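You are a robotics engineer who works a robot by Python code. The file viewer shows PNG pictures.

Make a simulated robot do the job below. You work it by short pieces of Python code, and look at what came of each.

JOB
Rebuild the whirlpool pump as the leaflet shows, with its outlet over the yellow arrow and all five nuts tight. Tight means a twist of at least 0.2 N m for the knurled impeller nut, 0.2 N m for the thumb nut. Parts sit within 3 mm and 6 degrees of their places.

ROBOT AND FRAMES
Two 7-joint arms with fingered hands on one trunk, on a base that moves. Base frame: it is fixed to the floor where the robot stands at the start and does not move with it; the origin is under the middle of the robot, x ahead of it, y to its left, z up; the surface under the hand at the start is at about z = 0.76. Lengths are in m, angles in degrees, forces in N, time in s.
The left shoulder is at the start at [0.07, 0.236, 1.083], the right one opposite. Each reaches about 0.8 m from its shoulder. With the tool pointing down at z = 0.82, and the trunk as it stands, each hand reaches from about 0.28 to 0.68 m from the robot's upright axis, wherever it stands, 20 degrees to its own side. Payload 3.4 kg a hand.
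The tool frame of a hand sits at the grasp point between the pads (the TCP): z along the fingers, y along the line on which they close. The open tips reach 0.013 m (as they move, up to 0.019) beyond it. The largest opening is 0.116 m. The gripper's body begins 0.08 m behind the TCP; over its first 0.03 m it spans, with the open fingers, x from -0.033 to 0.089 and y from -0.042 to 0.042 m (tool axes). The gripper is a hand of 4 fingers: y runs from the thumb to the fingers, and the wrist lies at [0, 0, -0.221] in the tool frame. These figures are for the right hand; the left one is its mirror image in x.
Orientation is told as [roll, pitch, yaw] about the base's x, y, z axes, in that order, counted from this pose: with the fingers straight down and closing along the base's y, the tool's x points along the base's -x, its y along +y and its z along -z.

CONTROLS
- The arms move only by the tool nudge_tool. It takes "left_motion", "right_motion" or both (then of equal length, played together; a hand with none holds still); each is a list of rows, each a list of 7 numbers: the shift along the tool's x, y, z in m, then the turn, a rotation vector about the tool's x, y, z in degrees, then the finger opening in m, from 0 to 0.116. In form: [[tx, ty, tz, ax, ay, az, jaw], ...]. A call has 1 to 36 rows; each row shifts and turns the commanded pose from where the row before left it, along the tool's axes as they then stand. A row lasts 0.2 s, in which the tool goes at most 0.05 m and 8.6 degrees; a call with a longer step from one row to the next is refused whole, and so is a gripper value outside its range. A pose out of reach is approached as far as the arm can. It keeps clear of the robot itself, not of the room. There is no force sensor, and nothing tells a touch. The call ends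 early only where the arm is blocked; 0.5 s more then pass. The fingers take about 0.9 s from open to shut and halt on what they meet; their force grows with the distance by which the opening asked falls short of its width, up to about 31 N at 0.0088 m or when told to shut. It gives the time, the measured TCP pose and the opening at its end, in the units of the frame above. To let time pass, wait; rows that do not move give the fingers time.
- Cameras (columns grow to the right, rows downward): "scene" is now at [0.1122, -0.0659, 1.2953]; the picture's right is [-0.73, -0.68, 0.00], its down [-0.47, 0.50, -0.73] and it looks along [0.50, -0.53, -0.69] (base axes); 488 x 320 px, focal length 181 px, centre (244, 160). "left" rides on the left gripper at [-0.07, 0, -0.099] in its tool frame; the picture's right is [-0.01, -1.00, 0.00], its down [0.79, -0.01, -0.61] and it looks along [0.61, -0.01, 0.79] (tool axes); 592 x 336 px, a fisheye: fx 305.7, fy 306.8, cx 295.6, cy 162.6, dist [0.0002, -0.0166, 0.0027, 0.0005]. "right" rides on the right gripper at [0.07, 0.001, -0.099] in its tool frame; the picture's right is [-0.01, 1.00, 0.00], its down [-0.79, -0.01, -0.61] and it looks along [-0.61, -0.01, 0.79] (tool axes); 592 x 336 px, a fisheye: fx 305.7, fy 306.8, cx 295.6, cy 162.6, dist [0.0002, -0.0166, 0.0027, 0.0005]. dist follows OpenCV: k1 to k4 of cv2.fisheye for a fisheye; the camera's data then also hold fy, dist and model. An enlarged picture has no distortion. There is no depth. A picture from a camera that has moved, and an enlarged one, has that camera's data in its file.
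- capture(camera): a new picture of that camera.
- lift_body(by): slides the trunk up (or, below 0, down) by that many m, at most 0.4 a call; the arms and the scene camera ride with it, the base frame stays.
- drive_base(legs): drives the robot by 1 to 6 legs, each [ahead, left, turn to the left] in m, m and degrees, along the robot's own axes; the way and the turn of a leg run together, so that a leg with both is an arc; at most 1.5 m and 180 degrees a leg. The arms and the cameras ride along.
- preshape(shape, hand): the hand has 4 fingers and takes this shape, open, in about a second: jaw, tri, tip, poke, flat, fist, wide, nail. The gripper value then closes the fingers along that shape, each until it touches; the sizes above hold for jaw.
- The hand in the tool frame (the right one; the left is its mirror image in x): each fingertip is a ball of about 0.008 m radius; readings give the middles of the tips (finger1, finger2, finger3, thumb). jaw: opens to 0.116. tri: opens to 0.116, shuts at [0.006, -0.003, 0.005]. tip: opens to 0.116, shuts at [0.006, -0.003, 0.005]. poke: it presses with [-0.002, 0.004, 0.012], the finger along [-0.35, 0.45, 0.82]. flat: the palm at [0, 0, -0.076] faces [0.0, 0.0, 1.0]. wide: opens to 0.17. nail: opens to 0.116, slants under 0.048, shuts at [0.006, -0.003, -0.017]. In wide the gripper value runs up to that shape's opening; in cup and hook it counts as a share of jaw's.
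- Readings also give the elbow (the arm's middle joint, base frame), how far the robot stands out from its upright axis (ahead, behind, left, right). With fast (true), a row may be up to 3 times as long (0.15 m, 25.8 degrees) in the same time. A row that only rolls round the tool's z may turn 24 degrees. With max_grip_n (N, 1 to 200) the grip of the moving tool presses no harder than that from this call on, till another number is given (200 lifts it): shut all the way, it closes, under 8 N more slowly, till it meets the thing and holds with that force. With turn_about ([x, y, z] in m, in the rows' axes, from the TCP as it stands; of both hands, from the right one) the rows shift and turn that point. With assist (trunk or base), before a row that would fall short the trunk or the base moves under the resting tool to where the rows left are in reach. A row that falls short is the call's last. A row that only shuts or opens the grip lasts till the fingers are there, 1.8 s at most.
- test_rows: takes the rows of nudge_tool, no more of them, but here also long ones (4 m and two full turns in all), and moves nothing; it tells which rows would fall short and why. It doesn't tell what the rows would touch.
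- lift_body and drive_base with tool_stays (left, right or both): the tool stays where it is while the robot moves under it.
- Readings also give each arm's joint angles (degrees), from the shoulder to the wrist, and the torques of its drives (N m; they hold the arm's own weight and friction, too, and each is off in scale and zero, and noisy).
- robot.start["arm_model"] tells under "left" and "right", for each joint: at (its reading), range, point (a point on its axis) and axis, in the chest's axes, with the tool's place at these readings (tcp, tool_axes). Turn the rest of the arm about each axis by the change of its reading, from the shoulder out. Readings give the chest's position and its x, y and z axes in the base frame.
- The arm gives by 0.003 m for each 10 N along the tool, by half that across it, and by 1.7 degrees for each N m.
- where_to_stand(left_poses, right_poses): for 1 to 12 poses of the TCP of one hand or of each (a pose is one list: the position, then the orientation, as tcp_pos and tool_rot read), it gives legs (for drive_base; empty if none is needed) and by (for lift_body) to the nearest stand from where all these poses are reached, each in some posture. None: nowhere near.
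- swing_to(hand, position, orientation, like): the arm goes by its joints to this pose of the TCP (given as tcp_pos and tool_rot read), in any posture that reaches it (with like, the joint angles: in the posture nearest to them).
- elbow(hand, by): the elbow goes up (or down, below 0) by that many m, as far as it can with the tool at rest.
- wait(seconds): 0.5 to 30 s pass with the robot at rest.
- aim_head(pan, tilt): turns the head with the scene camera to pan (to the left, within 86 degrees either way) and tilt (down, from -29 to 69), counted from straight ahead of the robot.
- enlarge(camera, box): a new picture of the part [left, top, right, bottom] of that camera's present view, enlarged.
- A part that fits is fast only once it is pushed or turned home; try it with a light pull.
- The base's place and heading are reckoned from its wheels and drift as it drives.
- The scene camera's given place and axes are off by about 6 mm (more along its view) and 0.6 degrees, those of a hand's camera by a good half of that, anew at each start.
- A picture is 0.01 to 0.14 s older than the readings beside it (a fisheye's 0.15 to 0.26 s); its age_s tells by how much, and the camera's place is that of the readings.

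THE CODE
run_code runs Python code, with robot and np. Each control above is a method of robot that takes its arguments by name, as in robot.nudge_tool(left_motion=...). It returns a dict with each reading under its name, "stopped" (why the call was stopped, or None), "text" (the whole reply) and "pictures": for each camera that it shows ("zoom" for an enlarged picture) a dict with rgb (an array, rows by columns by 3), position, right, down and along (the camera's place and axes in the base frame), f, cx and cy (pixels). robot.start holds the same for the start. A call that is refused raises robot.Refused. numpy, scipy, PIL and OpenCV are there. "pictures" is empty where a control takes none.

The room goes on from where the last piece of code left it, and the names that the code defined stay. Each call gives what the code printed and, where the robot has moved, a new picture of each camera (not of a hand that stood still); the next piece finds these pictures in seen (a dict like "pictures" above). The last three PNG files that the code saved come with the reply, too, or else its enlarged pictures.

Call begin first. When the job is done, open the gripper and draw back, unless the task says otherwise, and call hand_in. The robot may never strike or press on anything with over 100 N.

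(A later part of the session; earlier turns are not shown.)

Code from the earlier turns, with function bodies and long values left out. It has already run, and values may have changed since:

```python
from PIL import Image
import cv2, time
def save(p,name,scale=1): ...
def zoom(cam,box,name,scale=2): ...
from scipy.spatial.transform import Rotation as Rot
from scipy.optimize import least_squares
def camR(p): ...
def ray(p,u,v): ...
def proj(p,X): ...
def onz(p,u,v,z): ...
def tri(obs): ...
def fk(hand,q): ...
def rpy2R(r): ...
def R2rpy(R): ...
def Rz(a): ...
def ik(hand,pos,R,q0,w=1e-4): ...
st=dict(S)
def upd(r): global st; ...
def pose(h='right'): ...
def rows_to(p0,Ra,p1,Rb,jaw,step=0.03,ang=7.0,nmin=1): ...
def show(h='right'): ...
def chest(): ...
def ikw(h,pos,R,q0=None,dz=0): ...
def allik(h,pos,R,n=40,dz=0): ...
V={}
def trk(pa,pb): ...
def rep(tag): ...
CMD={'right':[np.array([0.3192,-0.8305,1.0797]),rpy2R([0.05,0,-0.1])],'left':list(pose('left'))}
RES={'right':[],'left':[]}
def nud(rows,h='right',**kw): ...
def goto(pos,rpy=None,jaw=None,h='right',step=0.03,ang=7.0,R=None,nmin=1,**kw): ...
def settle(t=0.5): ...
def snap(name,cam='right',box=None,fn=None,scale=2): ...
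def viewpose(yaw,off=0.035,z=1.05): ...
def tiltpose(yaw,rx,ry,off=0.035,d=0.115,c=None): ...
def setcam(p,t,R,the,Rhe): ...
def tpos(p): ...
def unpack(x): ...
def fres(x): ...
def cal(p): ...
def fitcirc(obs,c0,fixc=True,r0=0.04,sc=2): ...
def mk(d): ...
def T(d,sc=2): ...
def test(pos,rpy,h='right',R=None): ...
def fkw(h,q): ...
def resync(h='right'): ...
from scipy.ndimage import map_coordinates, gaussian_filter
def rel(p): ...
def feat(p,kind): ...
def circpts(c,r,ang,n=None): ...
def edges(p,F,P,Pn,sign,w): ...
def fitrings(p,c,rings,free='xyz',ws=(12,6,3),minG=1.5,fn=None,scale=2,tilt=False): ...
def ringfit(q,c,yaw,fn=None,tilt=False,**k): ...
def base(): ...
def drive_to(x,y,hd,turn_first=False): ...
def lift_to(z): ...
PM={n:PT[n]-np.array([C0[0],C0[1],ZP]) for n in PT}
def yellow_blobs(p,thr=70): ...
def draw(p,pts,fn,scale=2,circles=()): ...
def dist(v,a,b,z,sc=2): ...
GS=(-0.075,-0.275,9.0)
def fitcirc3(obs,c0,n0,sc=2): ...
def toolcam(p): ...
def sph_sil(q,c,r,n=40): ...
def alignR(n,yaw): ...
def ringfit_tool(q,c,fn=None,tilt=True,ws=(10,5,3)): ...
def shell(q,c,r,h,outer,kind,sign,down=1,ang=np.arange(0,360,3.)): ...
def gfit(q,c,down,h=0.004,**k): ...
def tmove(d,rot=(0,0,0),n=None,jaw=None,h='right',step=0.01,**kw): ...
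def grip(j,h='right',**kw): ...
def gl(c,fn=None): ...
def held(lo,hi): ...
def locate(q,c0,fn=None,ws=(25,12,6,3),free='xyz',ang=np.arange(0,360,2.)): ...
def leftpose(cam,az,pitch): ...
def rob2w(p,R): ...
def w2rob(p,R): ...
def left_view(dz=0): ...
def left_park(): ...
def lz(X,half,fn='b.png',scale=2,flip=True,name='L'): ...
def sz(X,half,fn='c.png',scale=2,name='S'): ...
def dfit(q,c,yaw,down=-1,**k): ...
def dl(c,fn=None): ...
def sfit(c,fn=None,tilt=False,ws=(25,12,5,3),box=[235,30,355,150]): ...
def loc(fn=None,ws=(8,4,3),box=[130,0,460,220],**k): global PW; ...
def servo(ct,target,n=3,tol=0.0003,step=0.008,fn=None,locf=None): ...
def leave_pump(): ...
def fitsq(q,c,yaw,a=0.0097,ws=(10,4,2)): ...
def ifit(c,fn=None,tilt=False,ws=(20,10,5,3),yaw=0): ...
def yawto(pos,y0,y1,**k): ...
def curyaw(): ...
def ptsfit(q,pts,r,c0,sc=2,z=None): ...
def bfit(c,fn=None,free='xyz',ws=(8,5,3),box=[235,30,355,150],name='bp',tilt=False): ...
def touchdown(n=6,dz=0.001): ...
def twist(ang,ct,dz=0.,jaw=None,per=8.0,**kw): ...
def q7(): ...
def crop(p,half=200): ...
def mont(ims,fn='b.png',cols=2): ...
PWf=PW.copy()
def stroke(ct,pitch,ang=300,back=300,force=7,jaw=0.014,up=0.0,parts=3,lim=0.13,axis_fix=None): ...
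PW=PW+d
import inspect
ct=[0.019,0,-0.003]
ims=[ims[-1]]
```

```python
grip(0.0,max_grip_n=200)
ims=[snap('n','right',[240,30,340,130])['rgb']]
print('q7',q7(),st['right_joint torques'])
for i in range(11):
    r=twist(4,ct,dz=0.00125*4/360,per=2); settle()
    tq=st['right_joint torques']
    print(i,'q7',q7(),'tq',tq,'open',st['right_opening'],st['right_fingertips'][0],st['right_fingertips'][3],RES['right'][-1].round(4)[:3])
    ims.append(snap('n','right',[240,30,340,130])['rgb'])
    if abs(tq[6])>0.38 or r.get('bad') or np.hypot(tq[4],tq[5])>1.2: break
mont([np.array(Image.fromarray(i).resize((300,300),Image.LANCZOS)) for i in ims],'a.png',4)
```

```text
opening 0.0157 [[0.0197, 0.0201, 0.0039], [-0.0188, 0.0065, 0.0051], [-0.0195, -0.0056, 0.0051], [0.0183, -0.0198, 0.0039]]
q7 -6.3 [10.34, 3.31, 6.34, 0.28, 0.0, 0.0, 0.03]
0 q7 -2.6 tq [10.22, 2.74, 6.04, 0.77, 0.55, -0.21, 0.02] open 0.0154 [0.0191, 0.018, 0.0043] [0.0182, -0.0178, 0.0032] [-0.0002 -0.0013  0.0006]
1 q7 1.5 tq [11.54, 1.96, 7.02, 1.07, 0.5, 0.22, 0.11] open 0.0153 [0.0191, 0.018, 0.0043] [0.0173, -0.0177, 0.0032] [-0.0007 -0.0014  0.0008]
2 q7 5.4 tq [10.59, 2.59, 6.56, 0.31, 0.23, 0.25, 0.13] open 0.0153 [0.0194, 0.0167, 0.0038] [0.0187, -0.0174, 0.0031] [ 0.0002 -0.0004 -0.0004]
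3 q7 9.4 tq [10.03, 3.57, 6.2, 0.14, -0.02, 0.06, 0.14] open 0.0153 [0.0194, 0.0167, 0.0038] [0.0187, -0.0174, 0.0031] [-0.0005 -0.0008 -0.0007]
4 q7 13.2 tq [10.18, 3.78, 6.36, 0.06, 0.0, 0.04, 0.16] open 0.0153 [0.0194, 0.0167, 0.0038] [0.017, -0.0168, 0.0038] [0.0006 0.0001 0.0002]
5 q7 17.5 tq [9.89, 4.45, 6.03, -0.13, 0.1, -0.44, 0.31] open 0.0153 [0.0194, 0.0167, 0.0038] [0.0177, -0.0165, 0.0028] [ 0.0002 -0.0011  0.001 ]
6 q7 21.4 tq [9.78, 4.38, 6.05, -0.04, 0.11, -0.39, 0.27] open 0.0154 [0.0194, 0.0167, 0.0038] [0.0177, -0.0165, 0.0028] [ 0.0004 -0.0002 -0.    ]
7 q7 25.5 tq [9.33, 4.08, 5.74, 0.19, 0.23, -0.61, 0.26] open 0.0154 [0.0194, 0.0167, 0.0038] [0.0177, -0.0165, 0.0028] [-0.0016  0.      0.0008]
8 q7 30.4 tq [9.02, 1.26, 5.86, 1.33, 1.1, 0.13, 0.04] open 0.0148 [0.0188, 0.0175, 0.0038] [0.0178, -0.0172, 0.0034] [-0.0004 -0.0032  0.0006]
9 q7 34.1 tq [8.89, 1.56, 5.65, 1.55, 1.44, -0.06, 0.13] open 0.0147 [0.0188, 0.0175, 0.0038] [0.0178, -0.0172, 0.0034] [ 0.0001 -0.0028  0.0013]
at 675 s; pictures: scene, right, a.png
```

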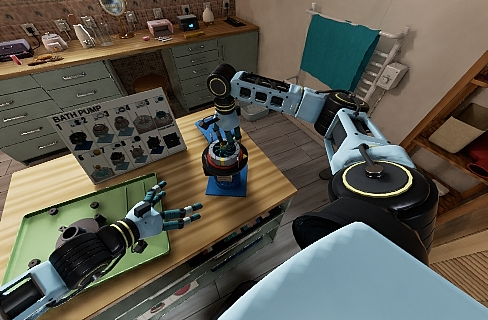

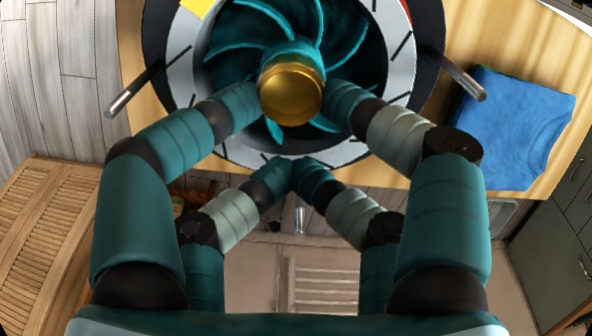

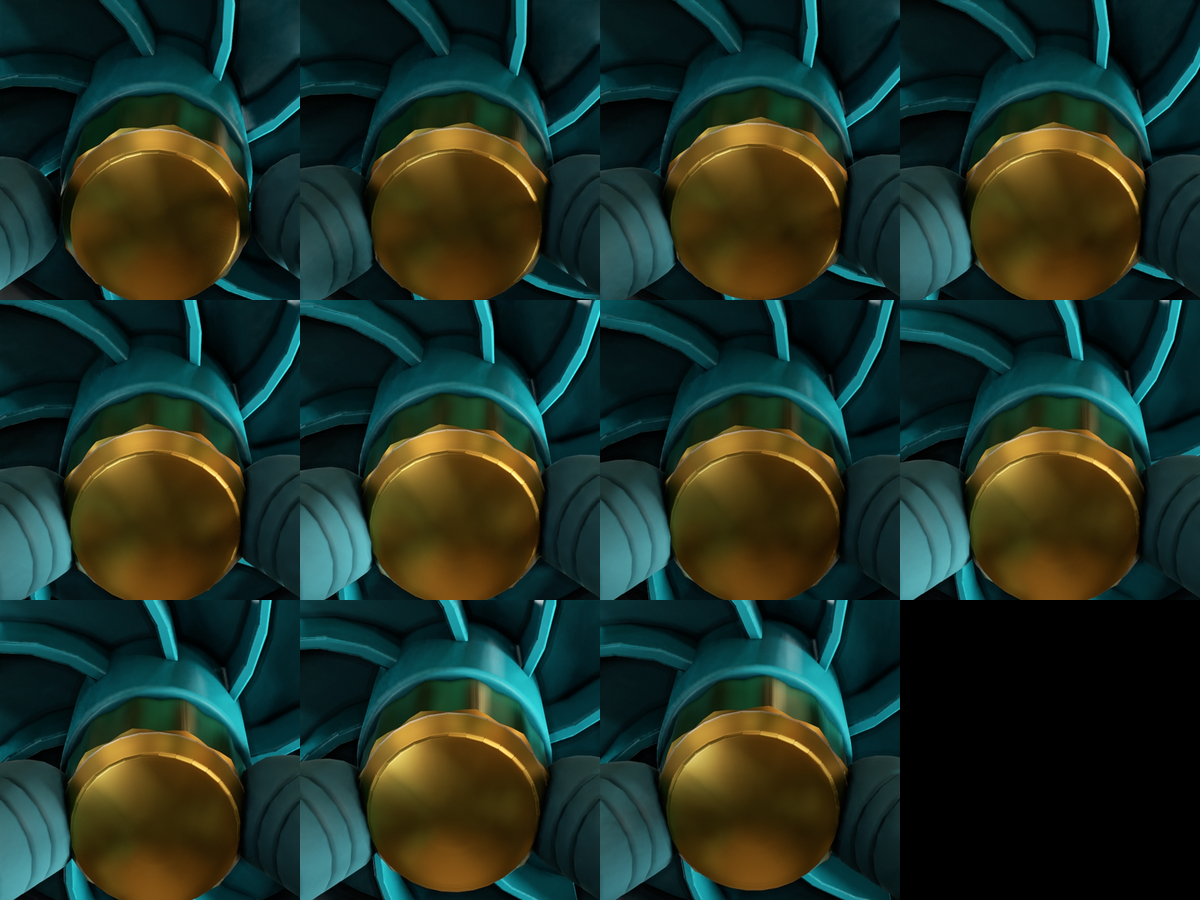

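```python
grip(0.036)
print(st['right_joint torques'], st['right_joint angles'])
print(robot.start['left_joint torques'],robot.start['right_joint torques'],robot.start['left_joint angles'],robot.start['right_joint angles'])
print(robot.start['arm_model']['right'])
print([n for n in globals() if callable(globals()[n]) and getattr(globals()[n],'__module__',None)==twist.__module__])
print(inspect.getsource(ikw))
```

```text
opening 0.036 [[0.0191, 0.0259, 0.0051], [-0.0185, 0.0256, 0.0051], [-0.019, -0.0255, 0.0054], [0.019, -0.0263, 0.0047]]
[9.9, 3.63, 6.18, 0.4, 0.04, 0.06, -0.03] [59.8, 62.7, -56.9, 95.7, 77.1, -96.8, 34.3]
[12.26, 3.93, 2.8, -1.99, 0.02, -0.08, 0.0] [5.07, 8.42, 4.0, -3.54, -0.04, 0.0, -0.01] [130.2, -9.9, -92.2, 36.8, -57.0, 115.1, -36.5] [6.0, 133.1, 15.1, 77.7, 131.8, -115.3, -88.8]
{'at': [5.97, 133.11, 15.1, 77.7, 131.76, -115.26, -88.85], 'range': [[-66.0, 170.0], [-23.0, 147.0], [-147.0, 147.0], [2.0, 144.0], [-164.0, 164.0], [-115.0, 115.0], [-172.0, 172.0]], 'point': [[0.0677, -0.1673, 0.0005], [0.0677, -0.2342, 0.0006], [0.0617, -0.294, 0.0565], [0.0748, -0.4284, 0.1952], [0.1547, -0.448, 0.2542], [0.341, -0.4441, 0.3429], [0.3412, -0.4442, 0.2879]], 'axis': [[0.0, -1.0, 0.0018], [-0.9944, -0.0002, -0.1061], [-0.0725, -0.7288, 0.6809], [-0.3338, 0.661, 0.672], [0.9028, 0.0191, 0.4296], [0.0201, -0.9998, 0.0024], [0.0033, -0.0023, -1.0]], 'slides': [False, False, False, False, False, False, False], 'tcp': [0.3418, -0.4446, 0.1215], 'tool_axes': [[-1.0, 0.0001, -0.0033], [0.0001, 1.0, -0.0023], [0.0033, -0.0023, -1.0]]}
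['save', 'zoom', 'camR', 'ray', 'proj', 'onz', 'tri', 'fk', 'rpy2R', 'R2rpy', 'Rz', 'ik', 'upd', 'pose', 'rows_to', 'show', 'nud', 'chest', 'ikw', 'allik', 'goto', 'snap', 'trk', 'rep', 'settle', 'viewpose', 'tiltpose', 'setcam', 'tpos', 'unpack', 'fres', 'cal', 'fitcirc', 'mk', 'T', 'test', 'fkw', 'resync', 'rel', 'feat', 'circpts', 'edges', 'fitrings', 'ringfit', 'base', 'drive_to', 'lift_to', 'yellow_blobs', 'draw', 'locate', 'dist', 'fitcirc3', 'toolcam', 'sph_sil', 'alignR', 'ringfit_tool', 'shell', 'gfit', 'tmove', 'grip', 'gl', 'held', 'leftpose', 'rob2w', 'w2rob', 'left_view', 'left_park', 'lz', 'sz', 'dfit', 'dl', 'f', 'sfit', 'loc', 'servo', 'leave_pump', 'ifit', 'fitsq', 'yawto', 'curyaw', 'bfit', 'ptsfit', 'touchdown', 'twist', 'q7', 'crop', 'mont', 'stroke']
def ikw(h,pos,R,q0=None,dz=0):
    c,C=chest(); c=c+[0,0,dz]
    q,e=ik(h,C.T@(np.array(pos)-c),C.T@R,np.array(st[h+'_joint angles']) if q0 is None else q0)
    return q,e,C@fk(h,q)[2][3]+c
at 677 s; pictures: scene, right
```

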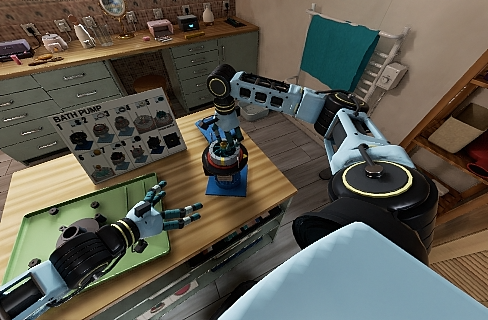

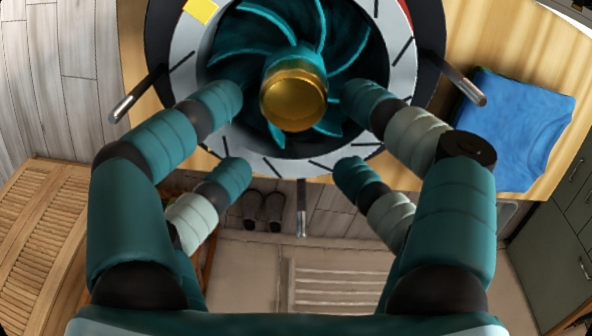

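```python
def jac(q,ct,h='right'):
    q=np.array(q,float); p0,R0=fk(h,q)[:2]; x0=p0+R0@np.array(ct); J=np.zeros((6,7))
    for i in range(7):
        d=q.copy(); d[i]+=0.01; p,R=fk(h,d)[:2]
        J[:3,i]=R0.T@(p+R@np.array(ct)-x0)/np.radians(0.01); J[3:,i]=Rot.from_matrix(R0.T@R).as_rotvec()/np.radians(0.01)
    return J
def wrench(tq,q,tq0,ct=(0.019,0,0.004)):
    J=jac(q,ct); sig=np.array([0.5,0.5,0.35,0.2,0.05,0.05,0.025]); A=J.T/sig[:,None]; b=(np.array(tq)-np.array(tq0))/sig
    pri=np.diag([0,0,0,1/0.08,1/0.08,0]); w=np.linalg.lstsq(np.vstack([A,pri]),np.r_[b,np.zeros(6)],rcond=None)[0]
    return w
q=np.array(st['right_joint angles']); tq0=[10.1,3.4,6.2,0.3,0.02,0.02,-0.005]
L=[(-6.2,[11.21, 4.03, 6.9, 0.9, 0.7, -0.69, 0.04]),(-1.3,[12.08, 4.28, 7.33, 0.31, -0.07, -0.32, 0.1]),(3.5,[11.51, 3.84, 7.04, 0.36, 0.06, -0.14, 0.13]),(8.4,[11.63, 3.89, 7.25, 0.16, -0.05, -0.01, 0.18]),(13.3,[12.43, 3.4, 8.09, 0.41, -0.03, 0.13, 0.16]),(18.6,[11.31, 4.35, 7.36, 0.15, -0.08, -0.14, 0.21]),(23.4,[11.3, 4.53, 7.19, 0.33, -0.08, -0.08, 0.2]),(28.7,[10.72, 4.42, 6.7, 0.29, -0.02, -0.25, 0.24]),(34.1,[10.54, 4.2, 6.59, 0.71, 0.17, -0.31, 0.22]),(39,[10.79, 3.89, 7.13, 0.41, 0.15, 0.03, 0.29]),(44.6,[11.05, 1.02, 6.82, 1.7, 1.04, 0.84, 0.15]),(49.3,[11.35, 0.99, 7.23, 1.58, 0.97, 1.2, 0.21]),(55.1,[11.71, -1.96, 7.78, 2.42, 1.62, 2.24, 0.04]),
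(-2.6,[10.22, 2.74, 6.04, 0.77, 0.55, -0.21, 0.02]),(1.5,[11.54, 1.96, 7.02, 1.07, 0.5, 0.22, 0.11]),(5.4,[10.59, 2.59, 6.56, 0.31, 0.23, 0.25, 0.13]),(9.4,[10.03, 3.57, 6.2, 0.14, -0.02, 0.06, 0.14]),(13.2,[10.18, 3.78, 6.36, 0.06, 0.0, 0.04, 0.16]),(17.5,[9.89, 4.45, 6.03, -0.13, 0.1, -0.44, 0.31]),(21.4,[9.78, 4.38, 6.05, -0.04, 0.11, -0.39, 0.27]),(25.5,[9.33, 4.08, 5.74, 0.19, 0.23, -0.61, 0.26]),(30.4,[9.02, 1.26, 5.86, 1.33, 1.1, 0.13, 0.04]),(34.1,[8.89, 1.56, 5.65, 1.55, 1.44, -0.06, 0.13])]
for a,tq in L:
    q[6]=a; print(a,wrench(tq,q,tq0).round(3))
```

```text
-6.2 [ 2.772 -2.893 -4.882 -0.013  0.032  0.102]
-1.3 [-0.593 -1.464 -4.729  0.009 -0.02   0.132]
3.5 [-0.038 -0.704 -3.325  0.003 -0.006  0.148]
8.4 [-0.534 -0.081 -3.295  0.003  0.004  0.187]
13.3 [-0.351  0.57  -5.224  0.009 -0.016  0.154]
18.6 [-0.831 -0.592 -3.516 -0.004 -0.001  0.226]
23.4 [-0.673 -0.381 -3.267 -0.018 -0.016  0.211]
28.7 [-0.678 -1.133 -2.269 -0.018 -0.023  0.265]
34.1 [-0.117 -1.861 -2.435 -0.035 -0.043  0.257]
39 [ 0.363 -0.486 -2.516 -0.009  0.004  0.304]
44.6 [ 5.665 -0.659 -1.378  0.002  0.011  0.168]
49.3 [ 6.481  0.185 -1.412  0.013  0.032  0.213]
55.1 [11.756  0.116 -0.704  0.061  0.059  0.048]
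-2.6 [ 2.264 -0.882 -0.949  0.005  0.014  0.043]
1.5 [ 2.155  0.952 -2.935  0.019 -0.027  0.095]
5.4 [ 0.888  0.978 -0.576  0.009  0.028  0.118]
9.4 [-0.06   0.178  0.234 -0.002  0.001  0.142]
13.2 [-0.127  0.067 -0.228 -0.002  0.02   0.165]
17.5 [-0.339 -2.104 -0.578  0.001  0.028  0.356]
21.4 [-0.35  -1.9   -0.438 -0.     0.025  0.312]
25.5 [-0.201 -3.001 -0.154 -0.003 -0.007  0.321]
30.4 [ 4.327 -1.934  0.831  0.017  0.03   0.084]
34.1 [ 4.82  -3.782  0.396  0.019  0.053  0.21 ]
at 677 s; pictures: none, as the robot has not moved
```

```python
e=servo(ct,[0,0,0.0640],n=2)
print(curyaw())
p2=snap('n2','right',[240,30,340,130],fn='c.png',scale=1)
goto(CMD['right'][0]+[0,0,0.04],step=0.01)
goto([PW[0]-0.02,PW[1]+0.02,1.09],-40); settle()
L=loc('a.png',ws=(12,6,3)); print({k:v for k,v in L.items() if k in('c','yaw','n','med')},PW)
```

```text
err [-0.94  0.3  -0.19] n 89 0.39
  err [-0.15 -0.12  0.  ] n 95 0.48
-99.0000000000002
{'c': array([ 0.0195, -0.0198, -0.1683]), 'n': 124, 'med': 0.2374532484448169, 'yaw': np.float64(1.24)} [ 0.3292 -0.8148  0.9217]
at 682 s; pictures: scene, right, c.png, a.png
```

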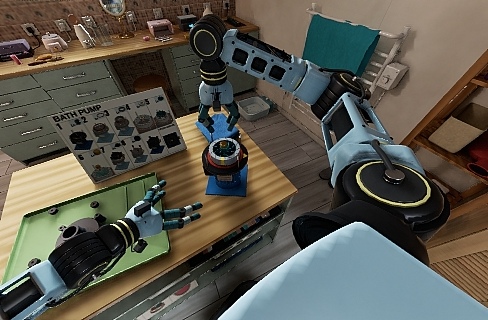

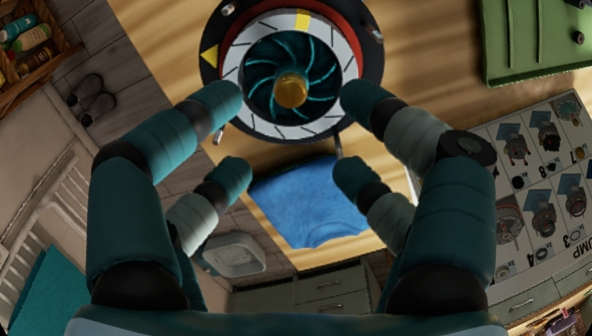

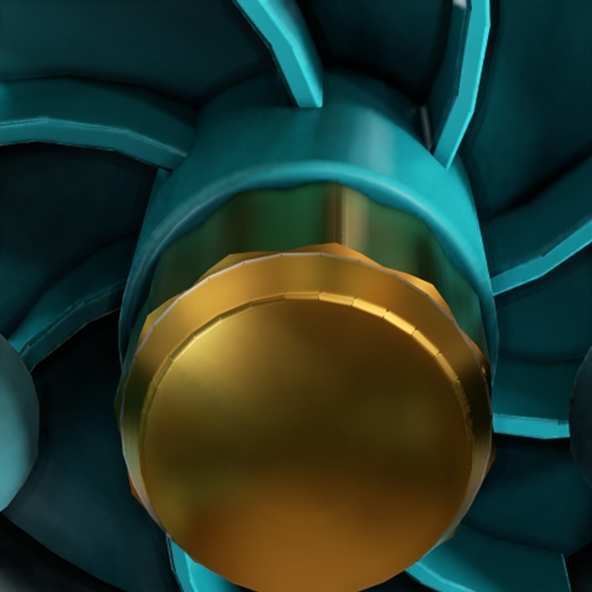

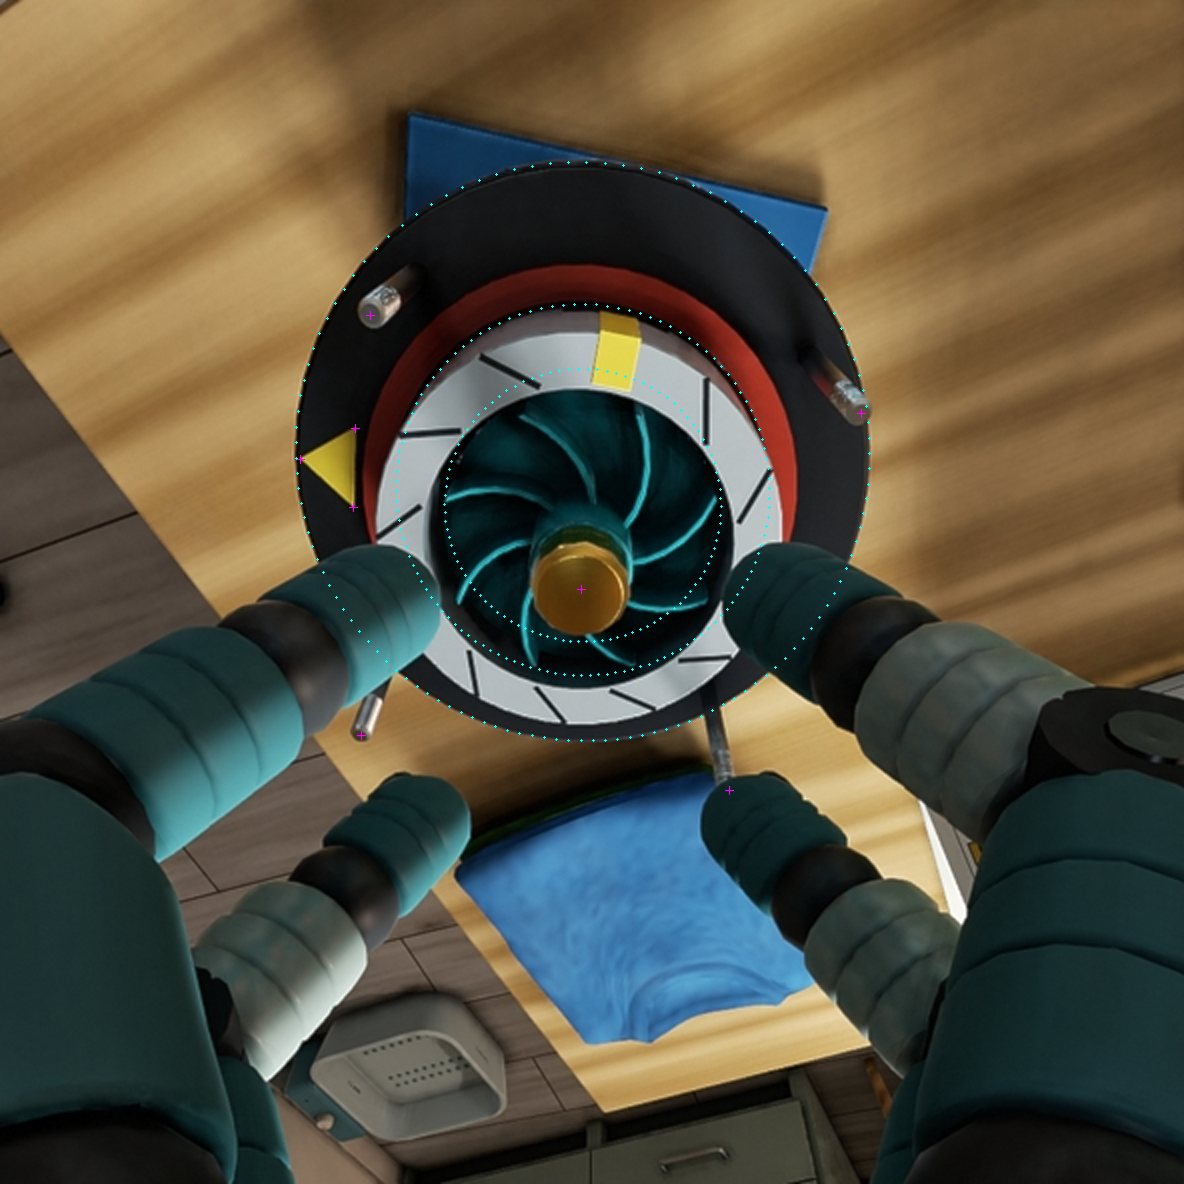

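```python
leave_pump()
print(PM)
drive_to(*GS); settle()
show('right'); print(base())
p=snap('s0','scene',fn='a.png')
```

```text
{'W': array([-0.0762,  0.0101,  0.0616]), 'S': array([-0.0101, -0.0764,  0.0611]), 'E': array([ 0.0763, -0.0101,  0.0612]), 'N': array([0.0101, 0.0764, 0.0616]), 'C': array([0.    , 0.    , 0.0585]), 'tip': array([-0.0681, -0.0524,  0.0013]), 'cW': array([-0.0627, -0.0331,  0.0012]), 'cS': array([-0.0482, -0.0522,  0.0013])}
base [-0.0757 -0.2749  9.1   ]
t 689.5 right [0.4772, -0.5082, 1.0813] [-0.1, -0.1, -23.5] open 0.036 q [77.8, 54.6, -60.7, 90.0, 82.4, -109.1, -25.4] tq [10.99, 0.99, 5.89, -0.19, 0.03, 0.03, -0.06] elb [0.2395, -0.6782, 1.2094]
[-0.0757 -0.2749  9.1   ]
at 690 s; pictures: scene, right, left, a.png
```

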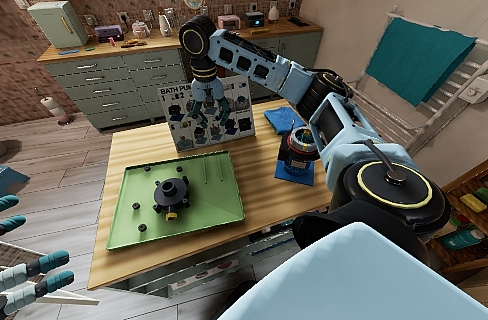

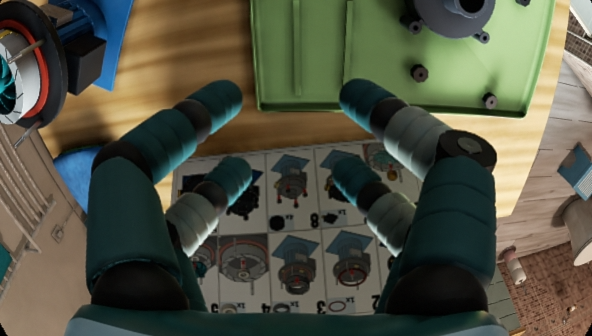

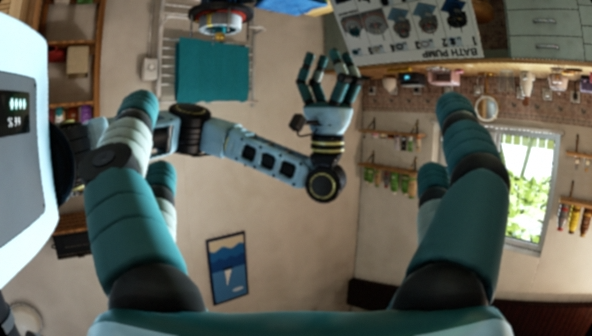

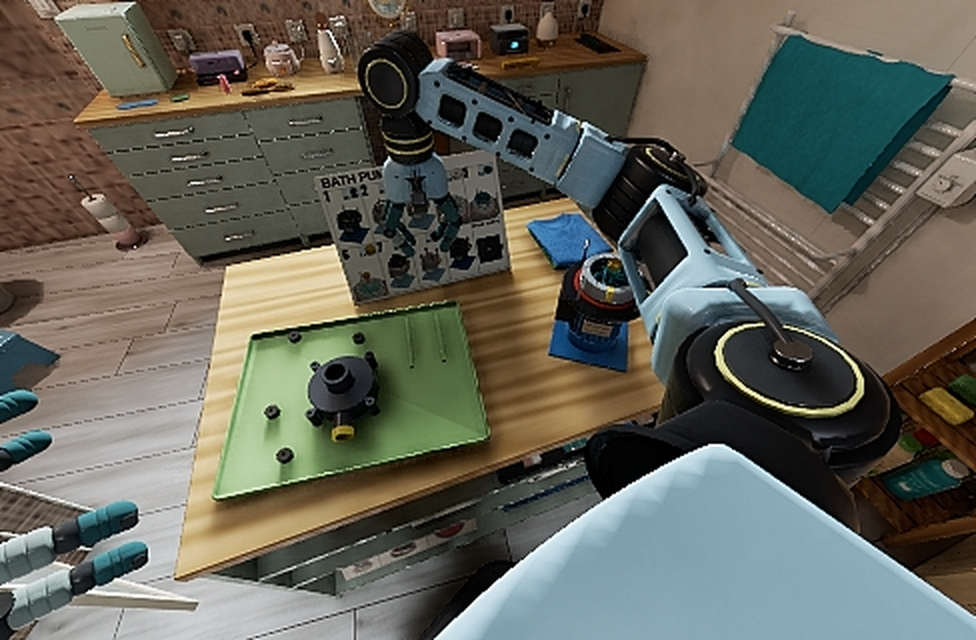

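```python
goto([0.49,-0.40,1.09],-25,jaw=0.116)
lift_to(1.11); show('right')
goto([0.49,-0.30,0.93],-25); settle(); show('right')
p=snap('c1',box=[130,0,460,220],fn='a.png')
goto([0.515,-0.29,0.93],-115); settle(); show('right')
p=snap('c2',box=[130,0,460,220],fn='b.png')
```

```text
t 693.4 right [0.4922, -0.4003, 0.9696] [0.0, 0.0, -24.8] open 0.1151 q [86.7, 38.4, -70.7, 81.5, 84.7, -106.6, -14.4] tq [13.17, -0.07, 5.53, -0.28, 0.06, 0.06, 0.0] elb [0.2828, -0.6089, 1.1102]
t 695.3 right [0.489, -0.2985, 0.9308] [0.0, 0.2, -25.4] open 0.1151 q [83.9, 22.7, -73.0, 72.9, 80.2, -102.0, -7.4] tq [13.56, 0.3, 5.57, 0.21, 0.02, 0.02, -0.02] elb [0.3001, -0.5347, 1.0962]
t 699.0 right [0.5152, -0.2891, 0.9305] [-0.2, -0.2, -115.0] open 0.1151 q [83.9, 16.2, -70.5, 61.2, 76.1, -102.6, 76.5] tq [14.25, -0.17, 5.39, 0.4, 0.06, 0.09, -0.05] elb [0.3052, -0.5034, 1.0957]
at 699 s; pictures: scene, right, left, a.png, b.png
```

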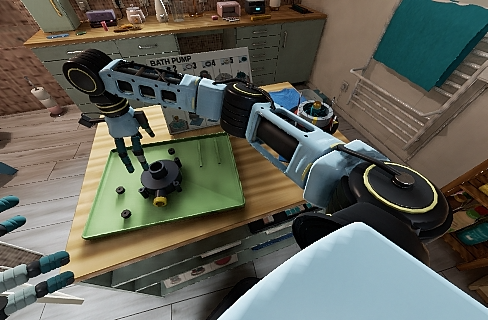

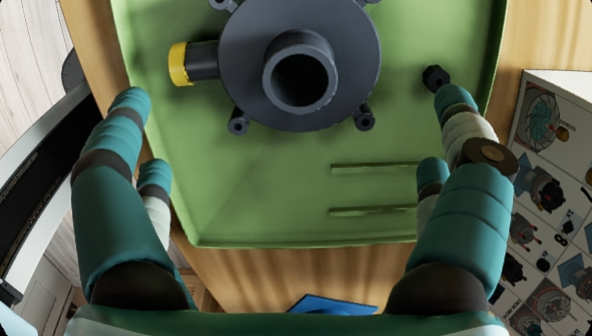

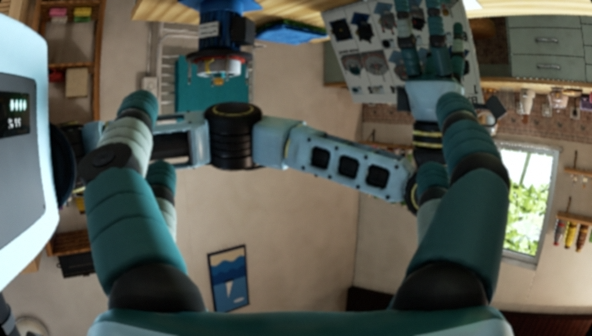

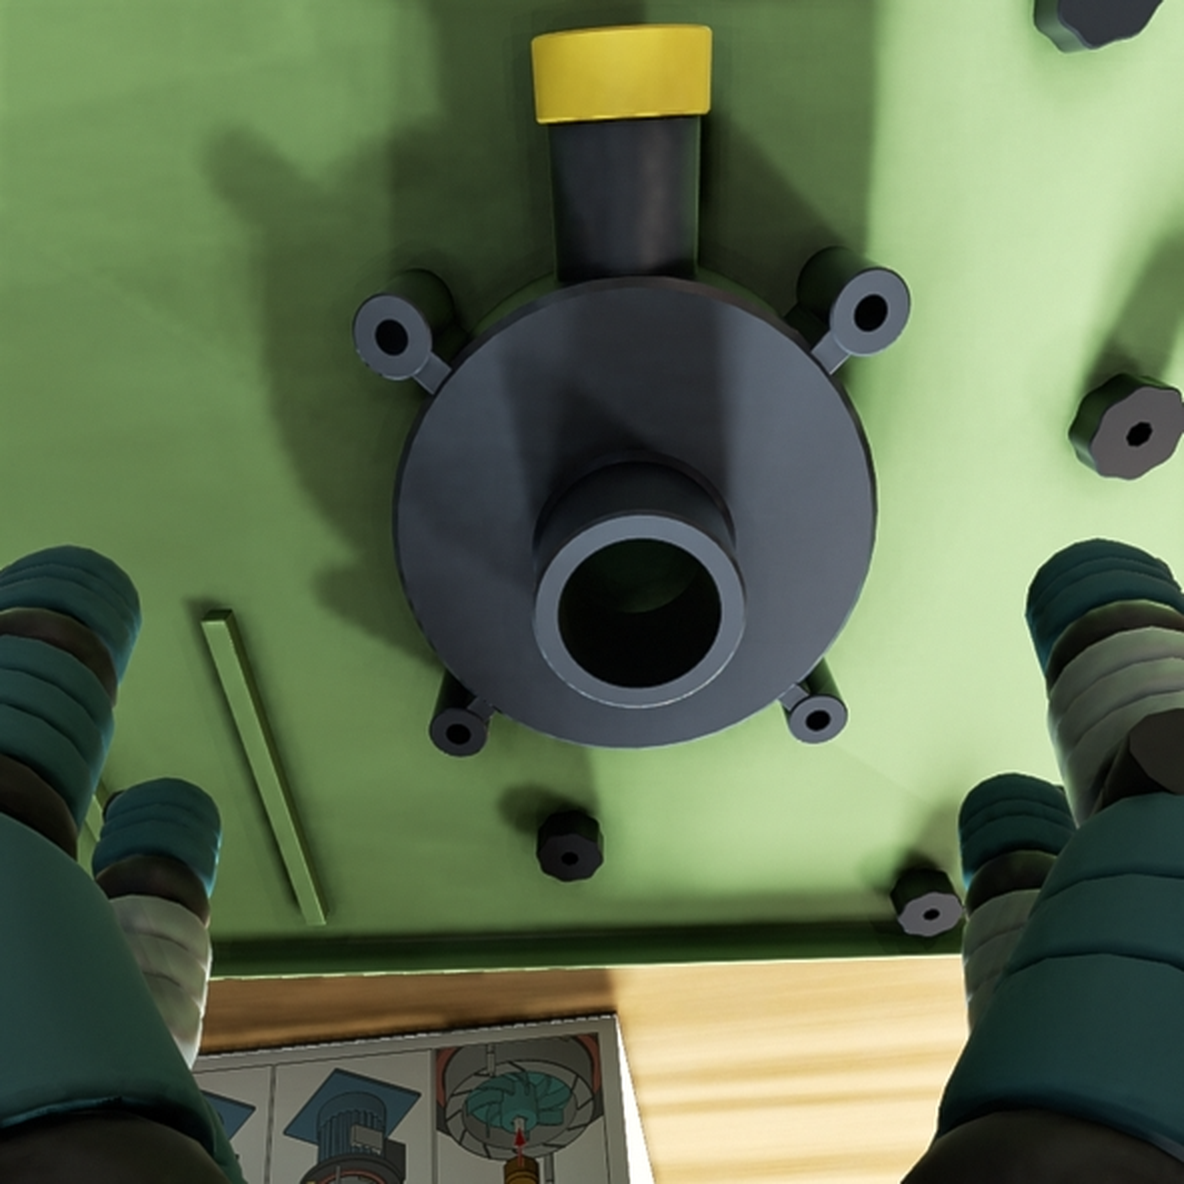

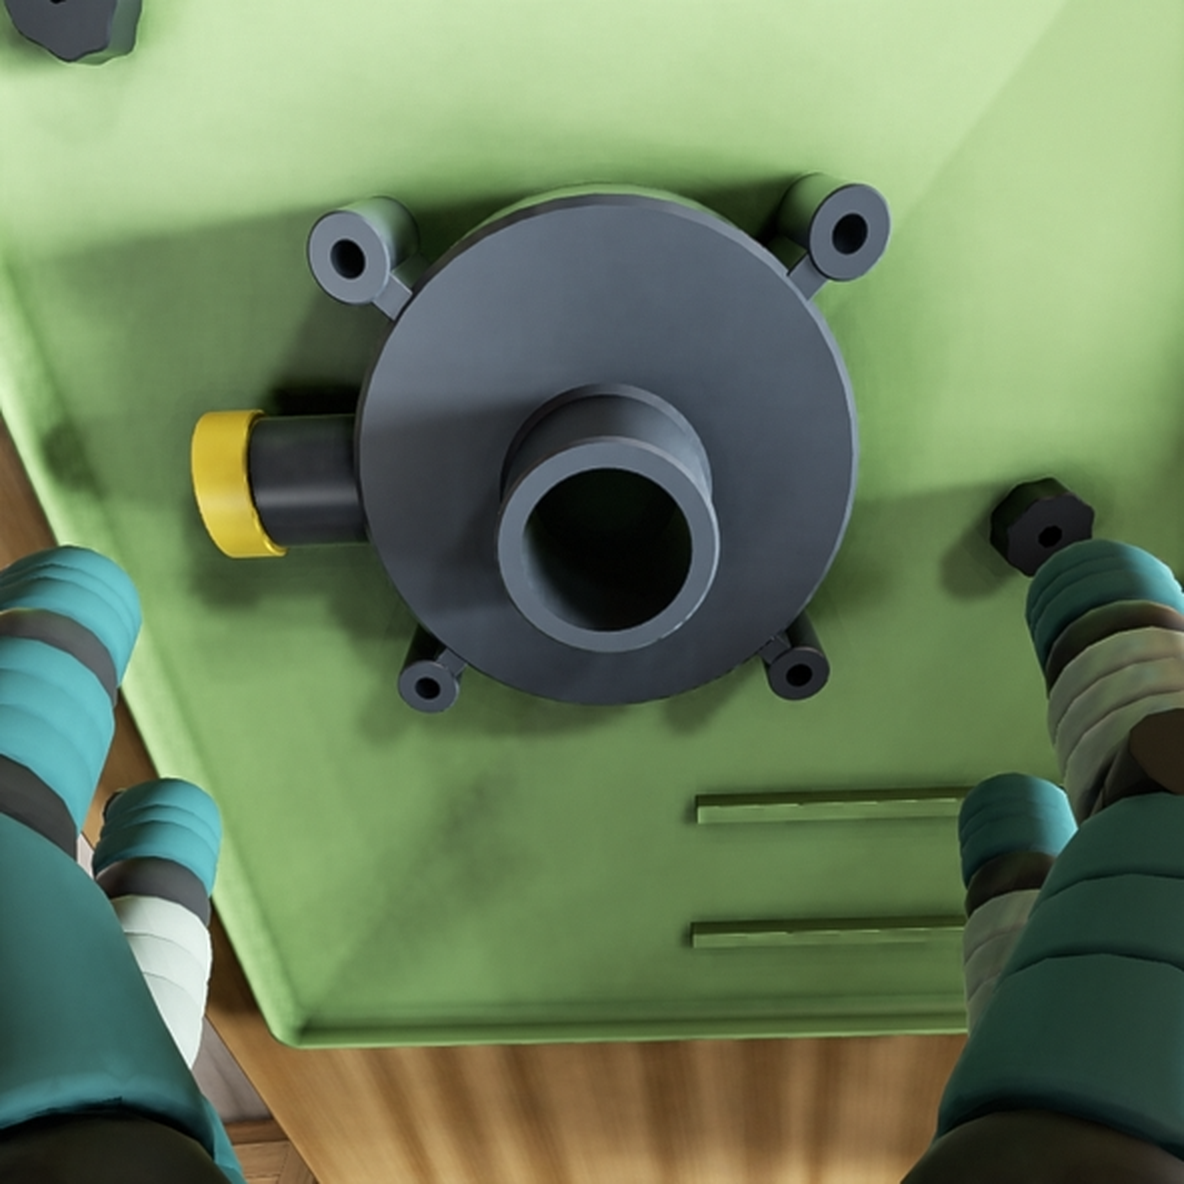

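```python
VC={k:cal(V[k]) for k in ('c1','c2')}
# lugs: a = left of outlet in c1 ; b= right of outlet in c1
H={'a':{'c1':(391,338),'c2':(428,687)},'b':{'c1':(871,312),'c2':(347,258)},'c':{'c1':(818,719),'c2':(850,232)},'d':{'c1':(458,733),'c2':(799,674)}}
X={k:T(v) for k,v in H.items()}; print(X)
P=np.array([X[k][0] for k in 'abcd']); c=P.mean(0); print(c,np.linalg.norm(P-c,axis=1),np.degrees(np.arctan2(*(P-c)[:,1::-1].T)))
print('inlet',T({'c1':(640,612),'c2':(608,548)}))
```

```text
{'a': (array([ 0.4436, -0.3276,  0.8082]), 0.0002), 'b': (array([ 0.4862, -0.2272,  0.8094]), 0.0001), 'c': (array([ 0.5865, -0.2699,  0.8085]), 0.0004), 'd': (array([ 0.5439, -0.3706,  0.8078]), 0.0004)}
[ 0.515  -0.2988  0.8084] [0.077  0.0772 0.0771 0.0773] [-158.0264  111.9263   22.0691  -68.1044]
inlet (array([ 0.5154, -0.2986,  0.8427]), 0.0001)
at 699 s; pictures: none, as the robot has not moved
```

```python
CC=np.array([0.5151,-0.2987,0.8427])
print('inlet outer',fitcirc([(VC['c1'],535,612),(VC['c1'],745,610),(VC['c1'],640,514),(VC['c1'],640,708),(VC['c2'],498,545),(VC['c2'],719,545),(VC['c2'],608,437),(VC['c2'],608,651)],CC,r0=0.022))
print('inlet inner',fitcirc([(VC['c1'],558,612),(VC['c1'],722,610),(VC['c1'],640,538),(VC['c1'],640,688),(VC['c2'],523,548),(VC['c2'],693,548),(VC['c2'],608,467),(VC['c2'],608,632)],CC,r0=0.018))
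print('inlet base',fitcirc([(VC['c1'],638,461),(VC['c2'],606,393),(VC['c2'],503,490),(VC['c2'],711,490)],CC-[0,0,0.03],r0=0.022))
print('lid',fitcirc([(VC['c1'],398,520),(VC['c1'],874,510),(VC['c1'],638,288),(VC['c1'],640,748),(VC['c2'],362,455),(VC['c2'],853,450),(VC['c2'],606,205),(VC['c2'],608,704)],CC-[0,0,0.03],r0=0.06))
print('lid outer',fitcirc([(VC['c1'],392,515),(VC['c1'],877,505),(VC['c1'],638,277),(VC['c2'],355,450),(VC['c2'],858,445),(VC['c2'],606,194)],CC-[0,0,0.03],r0=0.06))
print('yellow', T({'c1':(622,75),'c2':(222,465)}))
print('D',T({'c1':(569,859),'c2':(1050,536)}),'B',onz(VC['c1'],1139/2,434/2,0.784),'C',onz(VC['c1'],931/2,914/2,0.784))
sz(CC-[0,0,0.04],0.11,'a.png')
```

```text
inlet outer (array([0.8456, 0.0244]), np.float64(0.000617426135192764))
inlet inner (array([0.8458, 0.0189]), np.float64(0.00024374324040428788))
inlet base (array([0.8145, 0.0259]), np.float64(9.985093655529714e-05))
lid (array([0.8095, 0.0618]), np.float64(0.00042793961021975885))
lid outer (array([0.8068, 0.0636]), np.float64(0.00038356031951329583))
yellow (array([ 0.4229, -0.256 ,  0.7898]), 0.0039)
D (array([ 0.6235, -0.3732,  0.7836]), 0.0008) B [ 0.5533 -0.1651  0.784 ] C [ 0.7127 -0.2572  0.784 ]
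at 699 s; pictures: a.png
```

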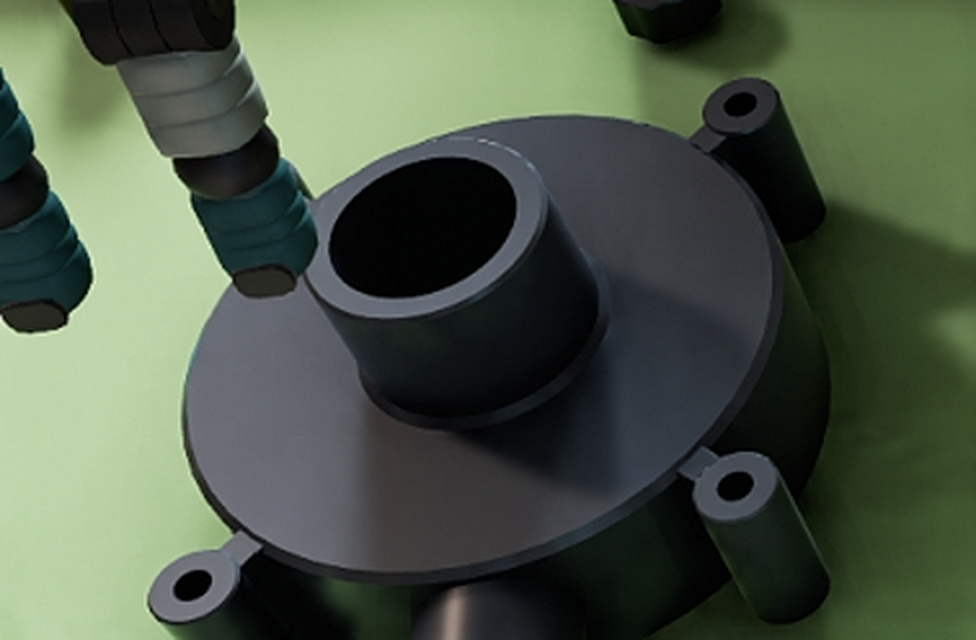

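```python
goto([0.5151,-0.2987,0.90],-23.1,jaw=0.07)
goto([0.5151,-0.2987,0.872]); settle(); show('right')
p=snap('c3',box=[110,0,480,220]); q=rel(p)
def inlet(q,c0,fn=None,ws=(14,8,4)):
    return fitrings(q,c0,[(0.0193,0,np.arange(0,360,3.),'gray',1)],free='xyz',ws=ws,minG=1.5,fn=fn)
g=inlet(q,CC-CMD['right'][0],'a.png'); print(g)
for k in ('c1','c2'):
    print(fitrings(VC[k],CC,[(0.0193,0,np.arange(0,360,3.),'gray',1)],free='xyr',ws=(6,3),minG=1.5))
```

```text
t 703.6 right [0.5151, -0.2986, 0.8736] [-0.2, 0.0, -23.2] open 0.0705 q [80.6, 19.1, -76.8, 63.3, 77.4, -95.0, -15.2] tq [14.45, 0.08, 5.26, 0.38, 0.03, 0.01, -0.02] elb [0.3045, -0.521, 1.0766]
{'c': array([ 0.0009, -0.0005, -0.0303]), 'tilt': array([0., 0.]), 'dr': 0.0, 'n': 120, 'med': 0.007267713571676172}
{'c': array([ 0.5167, -0.2993,  0.8427]), 'tilt': array([0., 0.]), 'dr': np.float64(-7.292572557817416e-05), 'n': 120, 'med': 0.12184297995335491}
{'c': array([ 0.5144, -0.2998,  0.8427]), 'tilt': array([0., 0.]), 'dr': np.float64(-0.000145028043837368), 'n': 106, 'med': 0.06407755680300992}
at 704 s; pictures: scene, right, a.png
```

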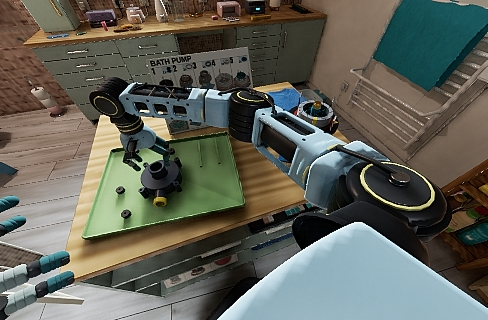

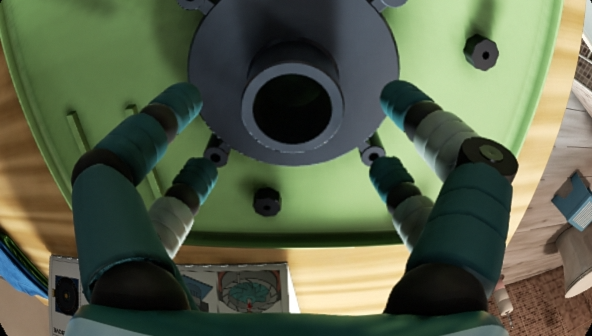

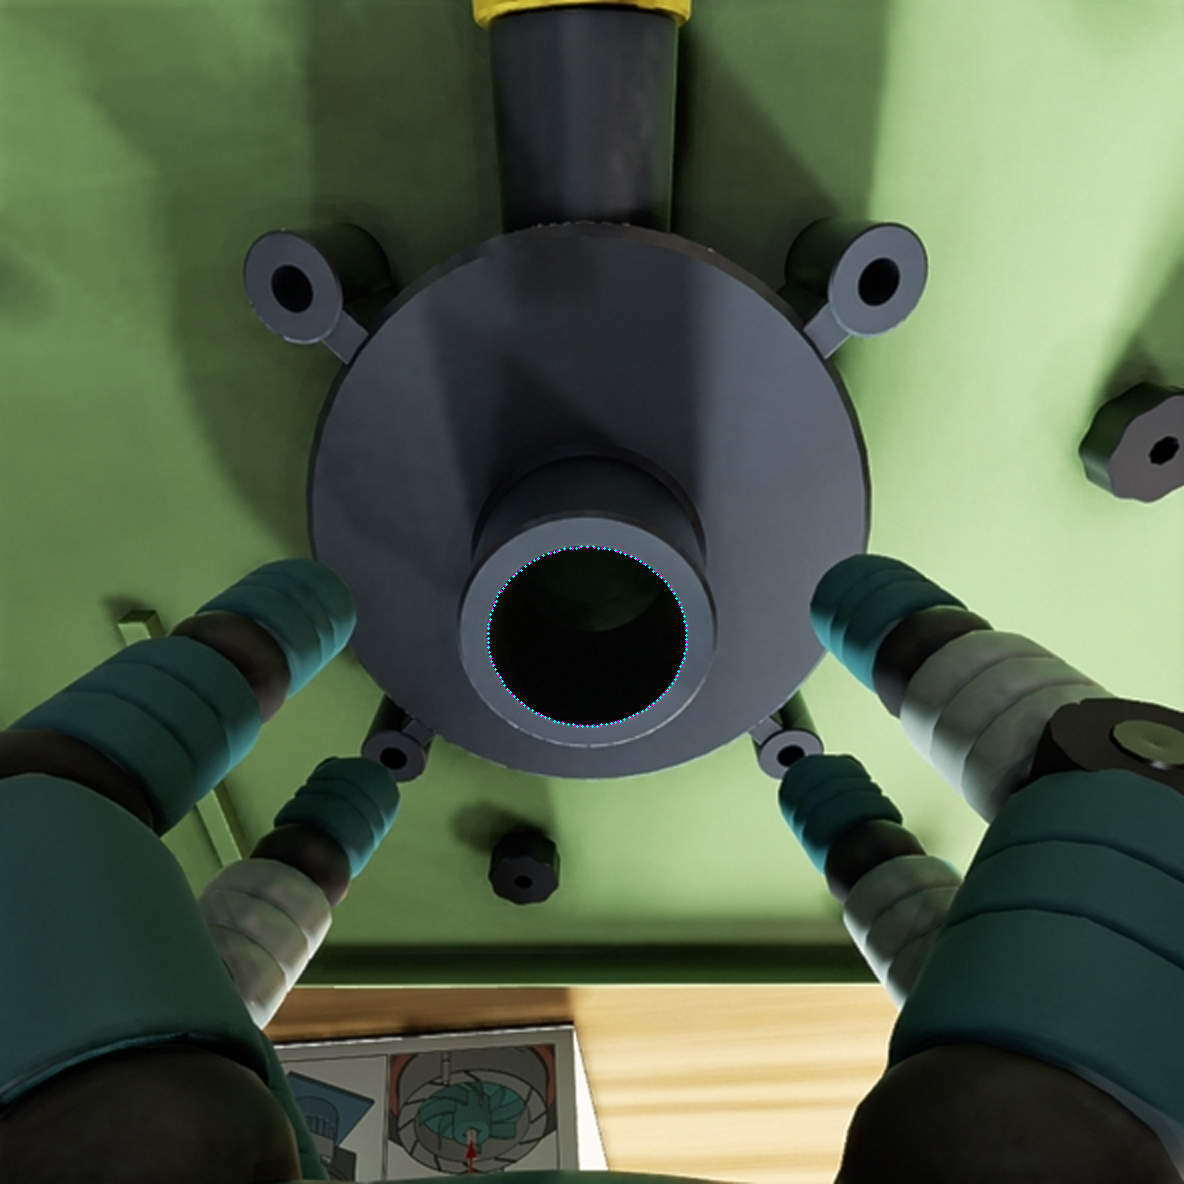

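```python
goto(CMD['right'][0]+[0.0009,-0.0005,-0.0428],step=0.012); settle(); show('right')
def genfit(q,c,R,rings,ws=(10,5,3),fn=None,free=(1,1,1,1,1,1),minG=1.5,scale=2):
    """rings: (centre in part frame, r, angles, kind, sign). fits the part's pose (c,R) in q's frame"""
    Fs={k:feat(q,k) for k in set(r[3] for r in rings)}; free=np.array(free,bool)
    def pts(c,R,o,r,a): a=np.radians(a); return c+(np.array(o)+np.stack([r*np.cos(a),r*np.sin(a),0*a],1))@R.T
    def mod(x):
        y=np.zeros(6); y[free]=x; return c+y[:3],R@Rot.from_rotvec(y[3:]*10).as_matrix()
    for w in ws:
        E=[]
        for o,r,ang,kind,sg in rings:
            ang=np.array(ang,float); uv=proj(q,pts(c,R,o,r,ang)); t=proj(q,pts(c,R,o,r,ang+0.5))-uv
            nr=np.stack([t[:,1],-t[:,0]],1); nr/=np.linalg.norm(nr,axis=1)[:,None]
            nr*=np.sign((nr*(proj(q,pts(c,R,o,r*1.02,ang))-uv)).sum(1))[:,None]
            s=np.arange(-w,w+0.01,0.25); Q=uv[:,None,:]+s[None,:,None]*nr[:,None,:]; F=Fs[kind]
            g=np.gradient(map_coordinates(F,[Q[...,1]-0.5,Q[...,0]-0.5],order=1,mode='nearest'),axis=1)*4
            g=np.abs(g) if sg==0 else g*sg; i=g.argmax(1); e=uv+s[i][:,None]*nr; H,W=F.shape
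            ok=(e[:,0]>2)&(e[:,0]<W-2)&(e[:,1]>2)&(e[:,1]<H-2)&(i>0)&(i<len(s)-1)&(g.max(1)>minG)
            E.append((o,r,ang[ok],e[ok],nr[ok]))
        def f(x):
            cc,RR=mod(x); return np.concatenate([((proj(q,pts(cc,RR,o,r,a))-e)*nr).sum(1) for o,r,a,e,nr in E if len(a)])
        s_=least_squares(f,np.zeros(free.sum()),loss='cauchy',f_scale=max(0.7,w/6),x_scale=1e-3); c,R=mod(s_.x)
    if fn:
        im=cv2.resize(q['rgb'],None,fx=scale,fy=scale,interpolation=cv2.INTER_CUBIC)
        for o,r,a,e,nr in E:
            for u in proj(q,pts(c,R,o,r,np.arange(0,360,max(4.,0.08/r)))): cv2.circle(im,tuple(np.round(u*scale).astype(int).tolist()),1,(255,0,255),-1)
            for u in e: cv2.circle(im,tuple(np.round(u*scale).astype(int).tolist()),1,(0,255,255),-1)
        Image.fromarray(im).save(fn)
    return dict(c=c,R=R,rpy=Rot.from_matrix(R).as_euler('xyz',degrees=True).round(2),n=[len(e[2]) for e in E],med=float(np.median(np.abs(s_.fun))))
# cover frame: origin at lug-top level on the axis, +x toward outlet
LUG=[0.0771*np.array([np.cos(a),np.sin(a),0]) for a in np.radians([45,-45,135,-135])]
A6=np.arange(0,360,6.)
COV=[([0,0,0.0343],0.0193,np.arange(0,360,3.),'gray',1)]+[(l,0.00375,A6,'gray',1) for l in LUG[:2]]
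COV4=COV+[(l,0.00375,A6,'gray',1) for l in LUG[2:]]
for k in ('c1','c2'):
    g=genfit(VC[k],np.array([0.5151,-0.2987,0.8084]),Rz(156.9),COV4,ws=(5,3)); print({k:v for k,v in g.items() if k!='R'})
p=snap('c4',box=[110,0,480,220]); q=rel(p)
g=genfit(q,np.array([0,0,0.0125-0.0343]),Rz(156.9),COV,fn='a.png'); print({k:v for k,v in g.items() if k!='R'}); G0=g
```

```text
t 705.4 right [0.5158, -0.2983, 0.8297] [-0.2, 0.1, -23.2] open 0.0705 q [76.5, 18.4, -77.9, 61.4, 75.0, -90.6, -16.2] tq [14.3, -0.03, 5.32, 0.53, 0.01, 0.06, 0.0] elb [0.2986, -0.5188, 1.0582]
{'c': array([ 0.5154, -0.2989,  0.8097]), 'rpy': array([  0.16,  -0.98, 156.72]), 'n': [120, 60, 60, 60, 60], 'med': 0.37314643153013793}
{'c': array([ 0.5147, -0.299 ,  0.8089]), 'rpy': array([ -0.95,  -0.  , 157.09]), 'n': [107, 60, 60, 60, 60], 'med': 0.3457995081877324}
{'c': array([-0.0005, -0.0003, -0.02  ]), 'rpy': array([  0.36,  -0.28, 155.78]), 'n': [120, 60, 9], 'med': 0.1853882036106648}
at 705 s; pictures: scene, right, a.png
```

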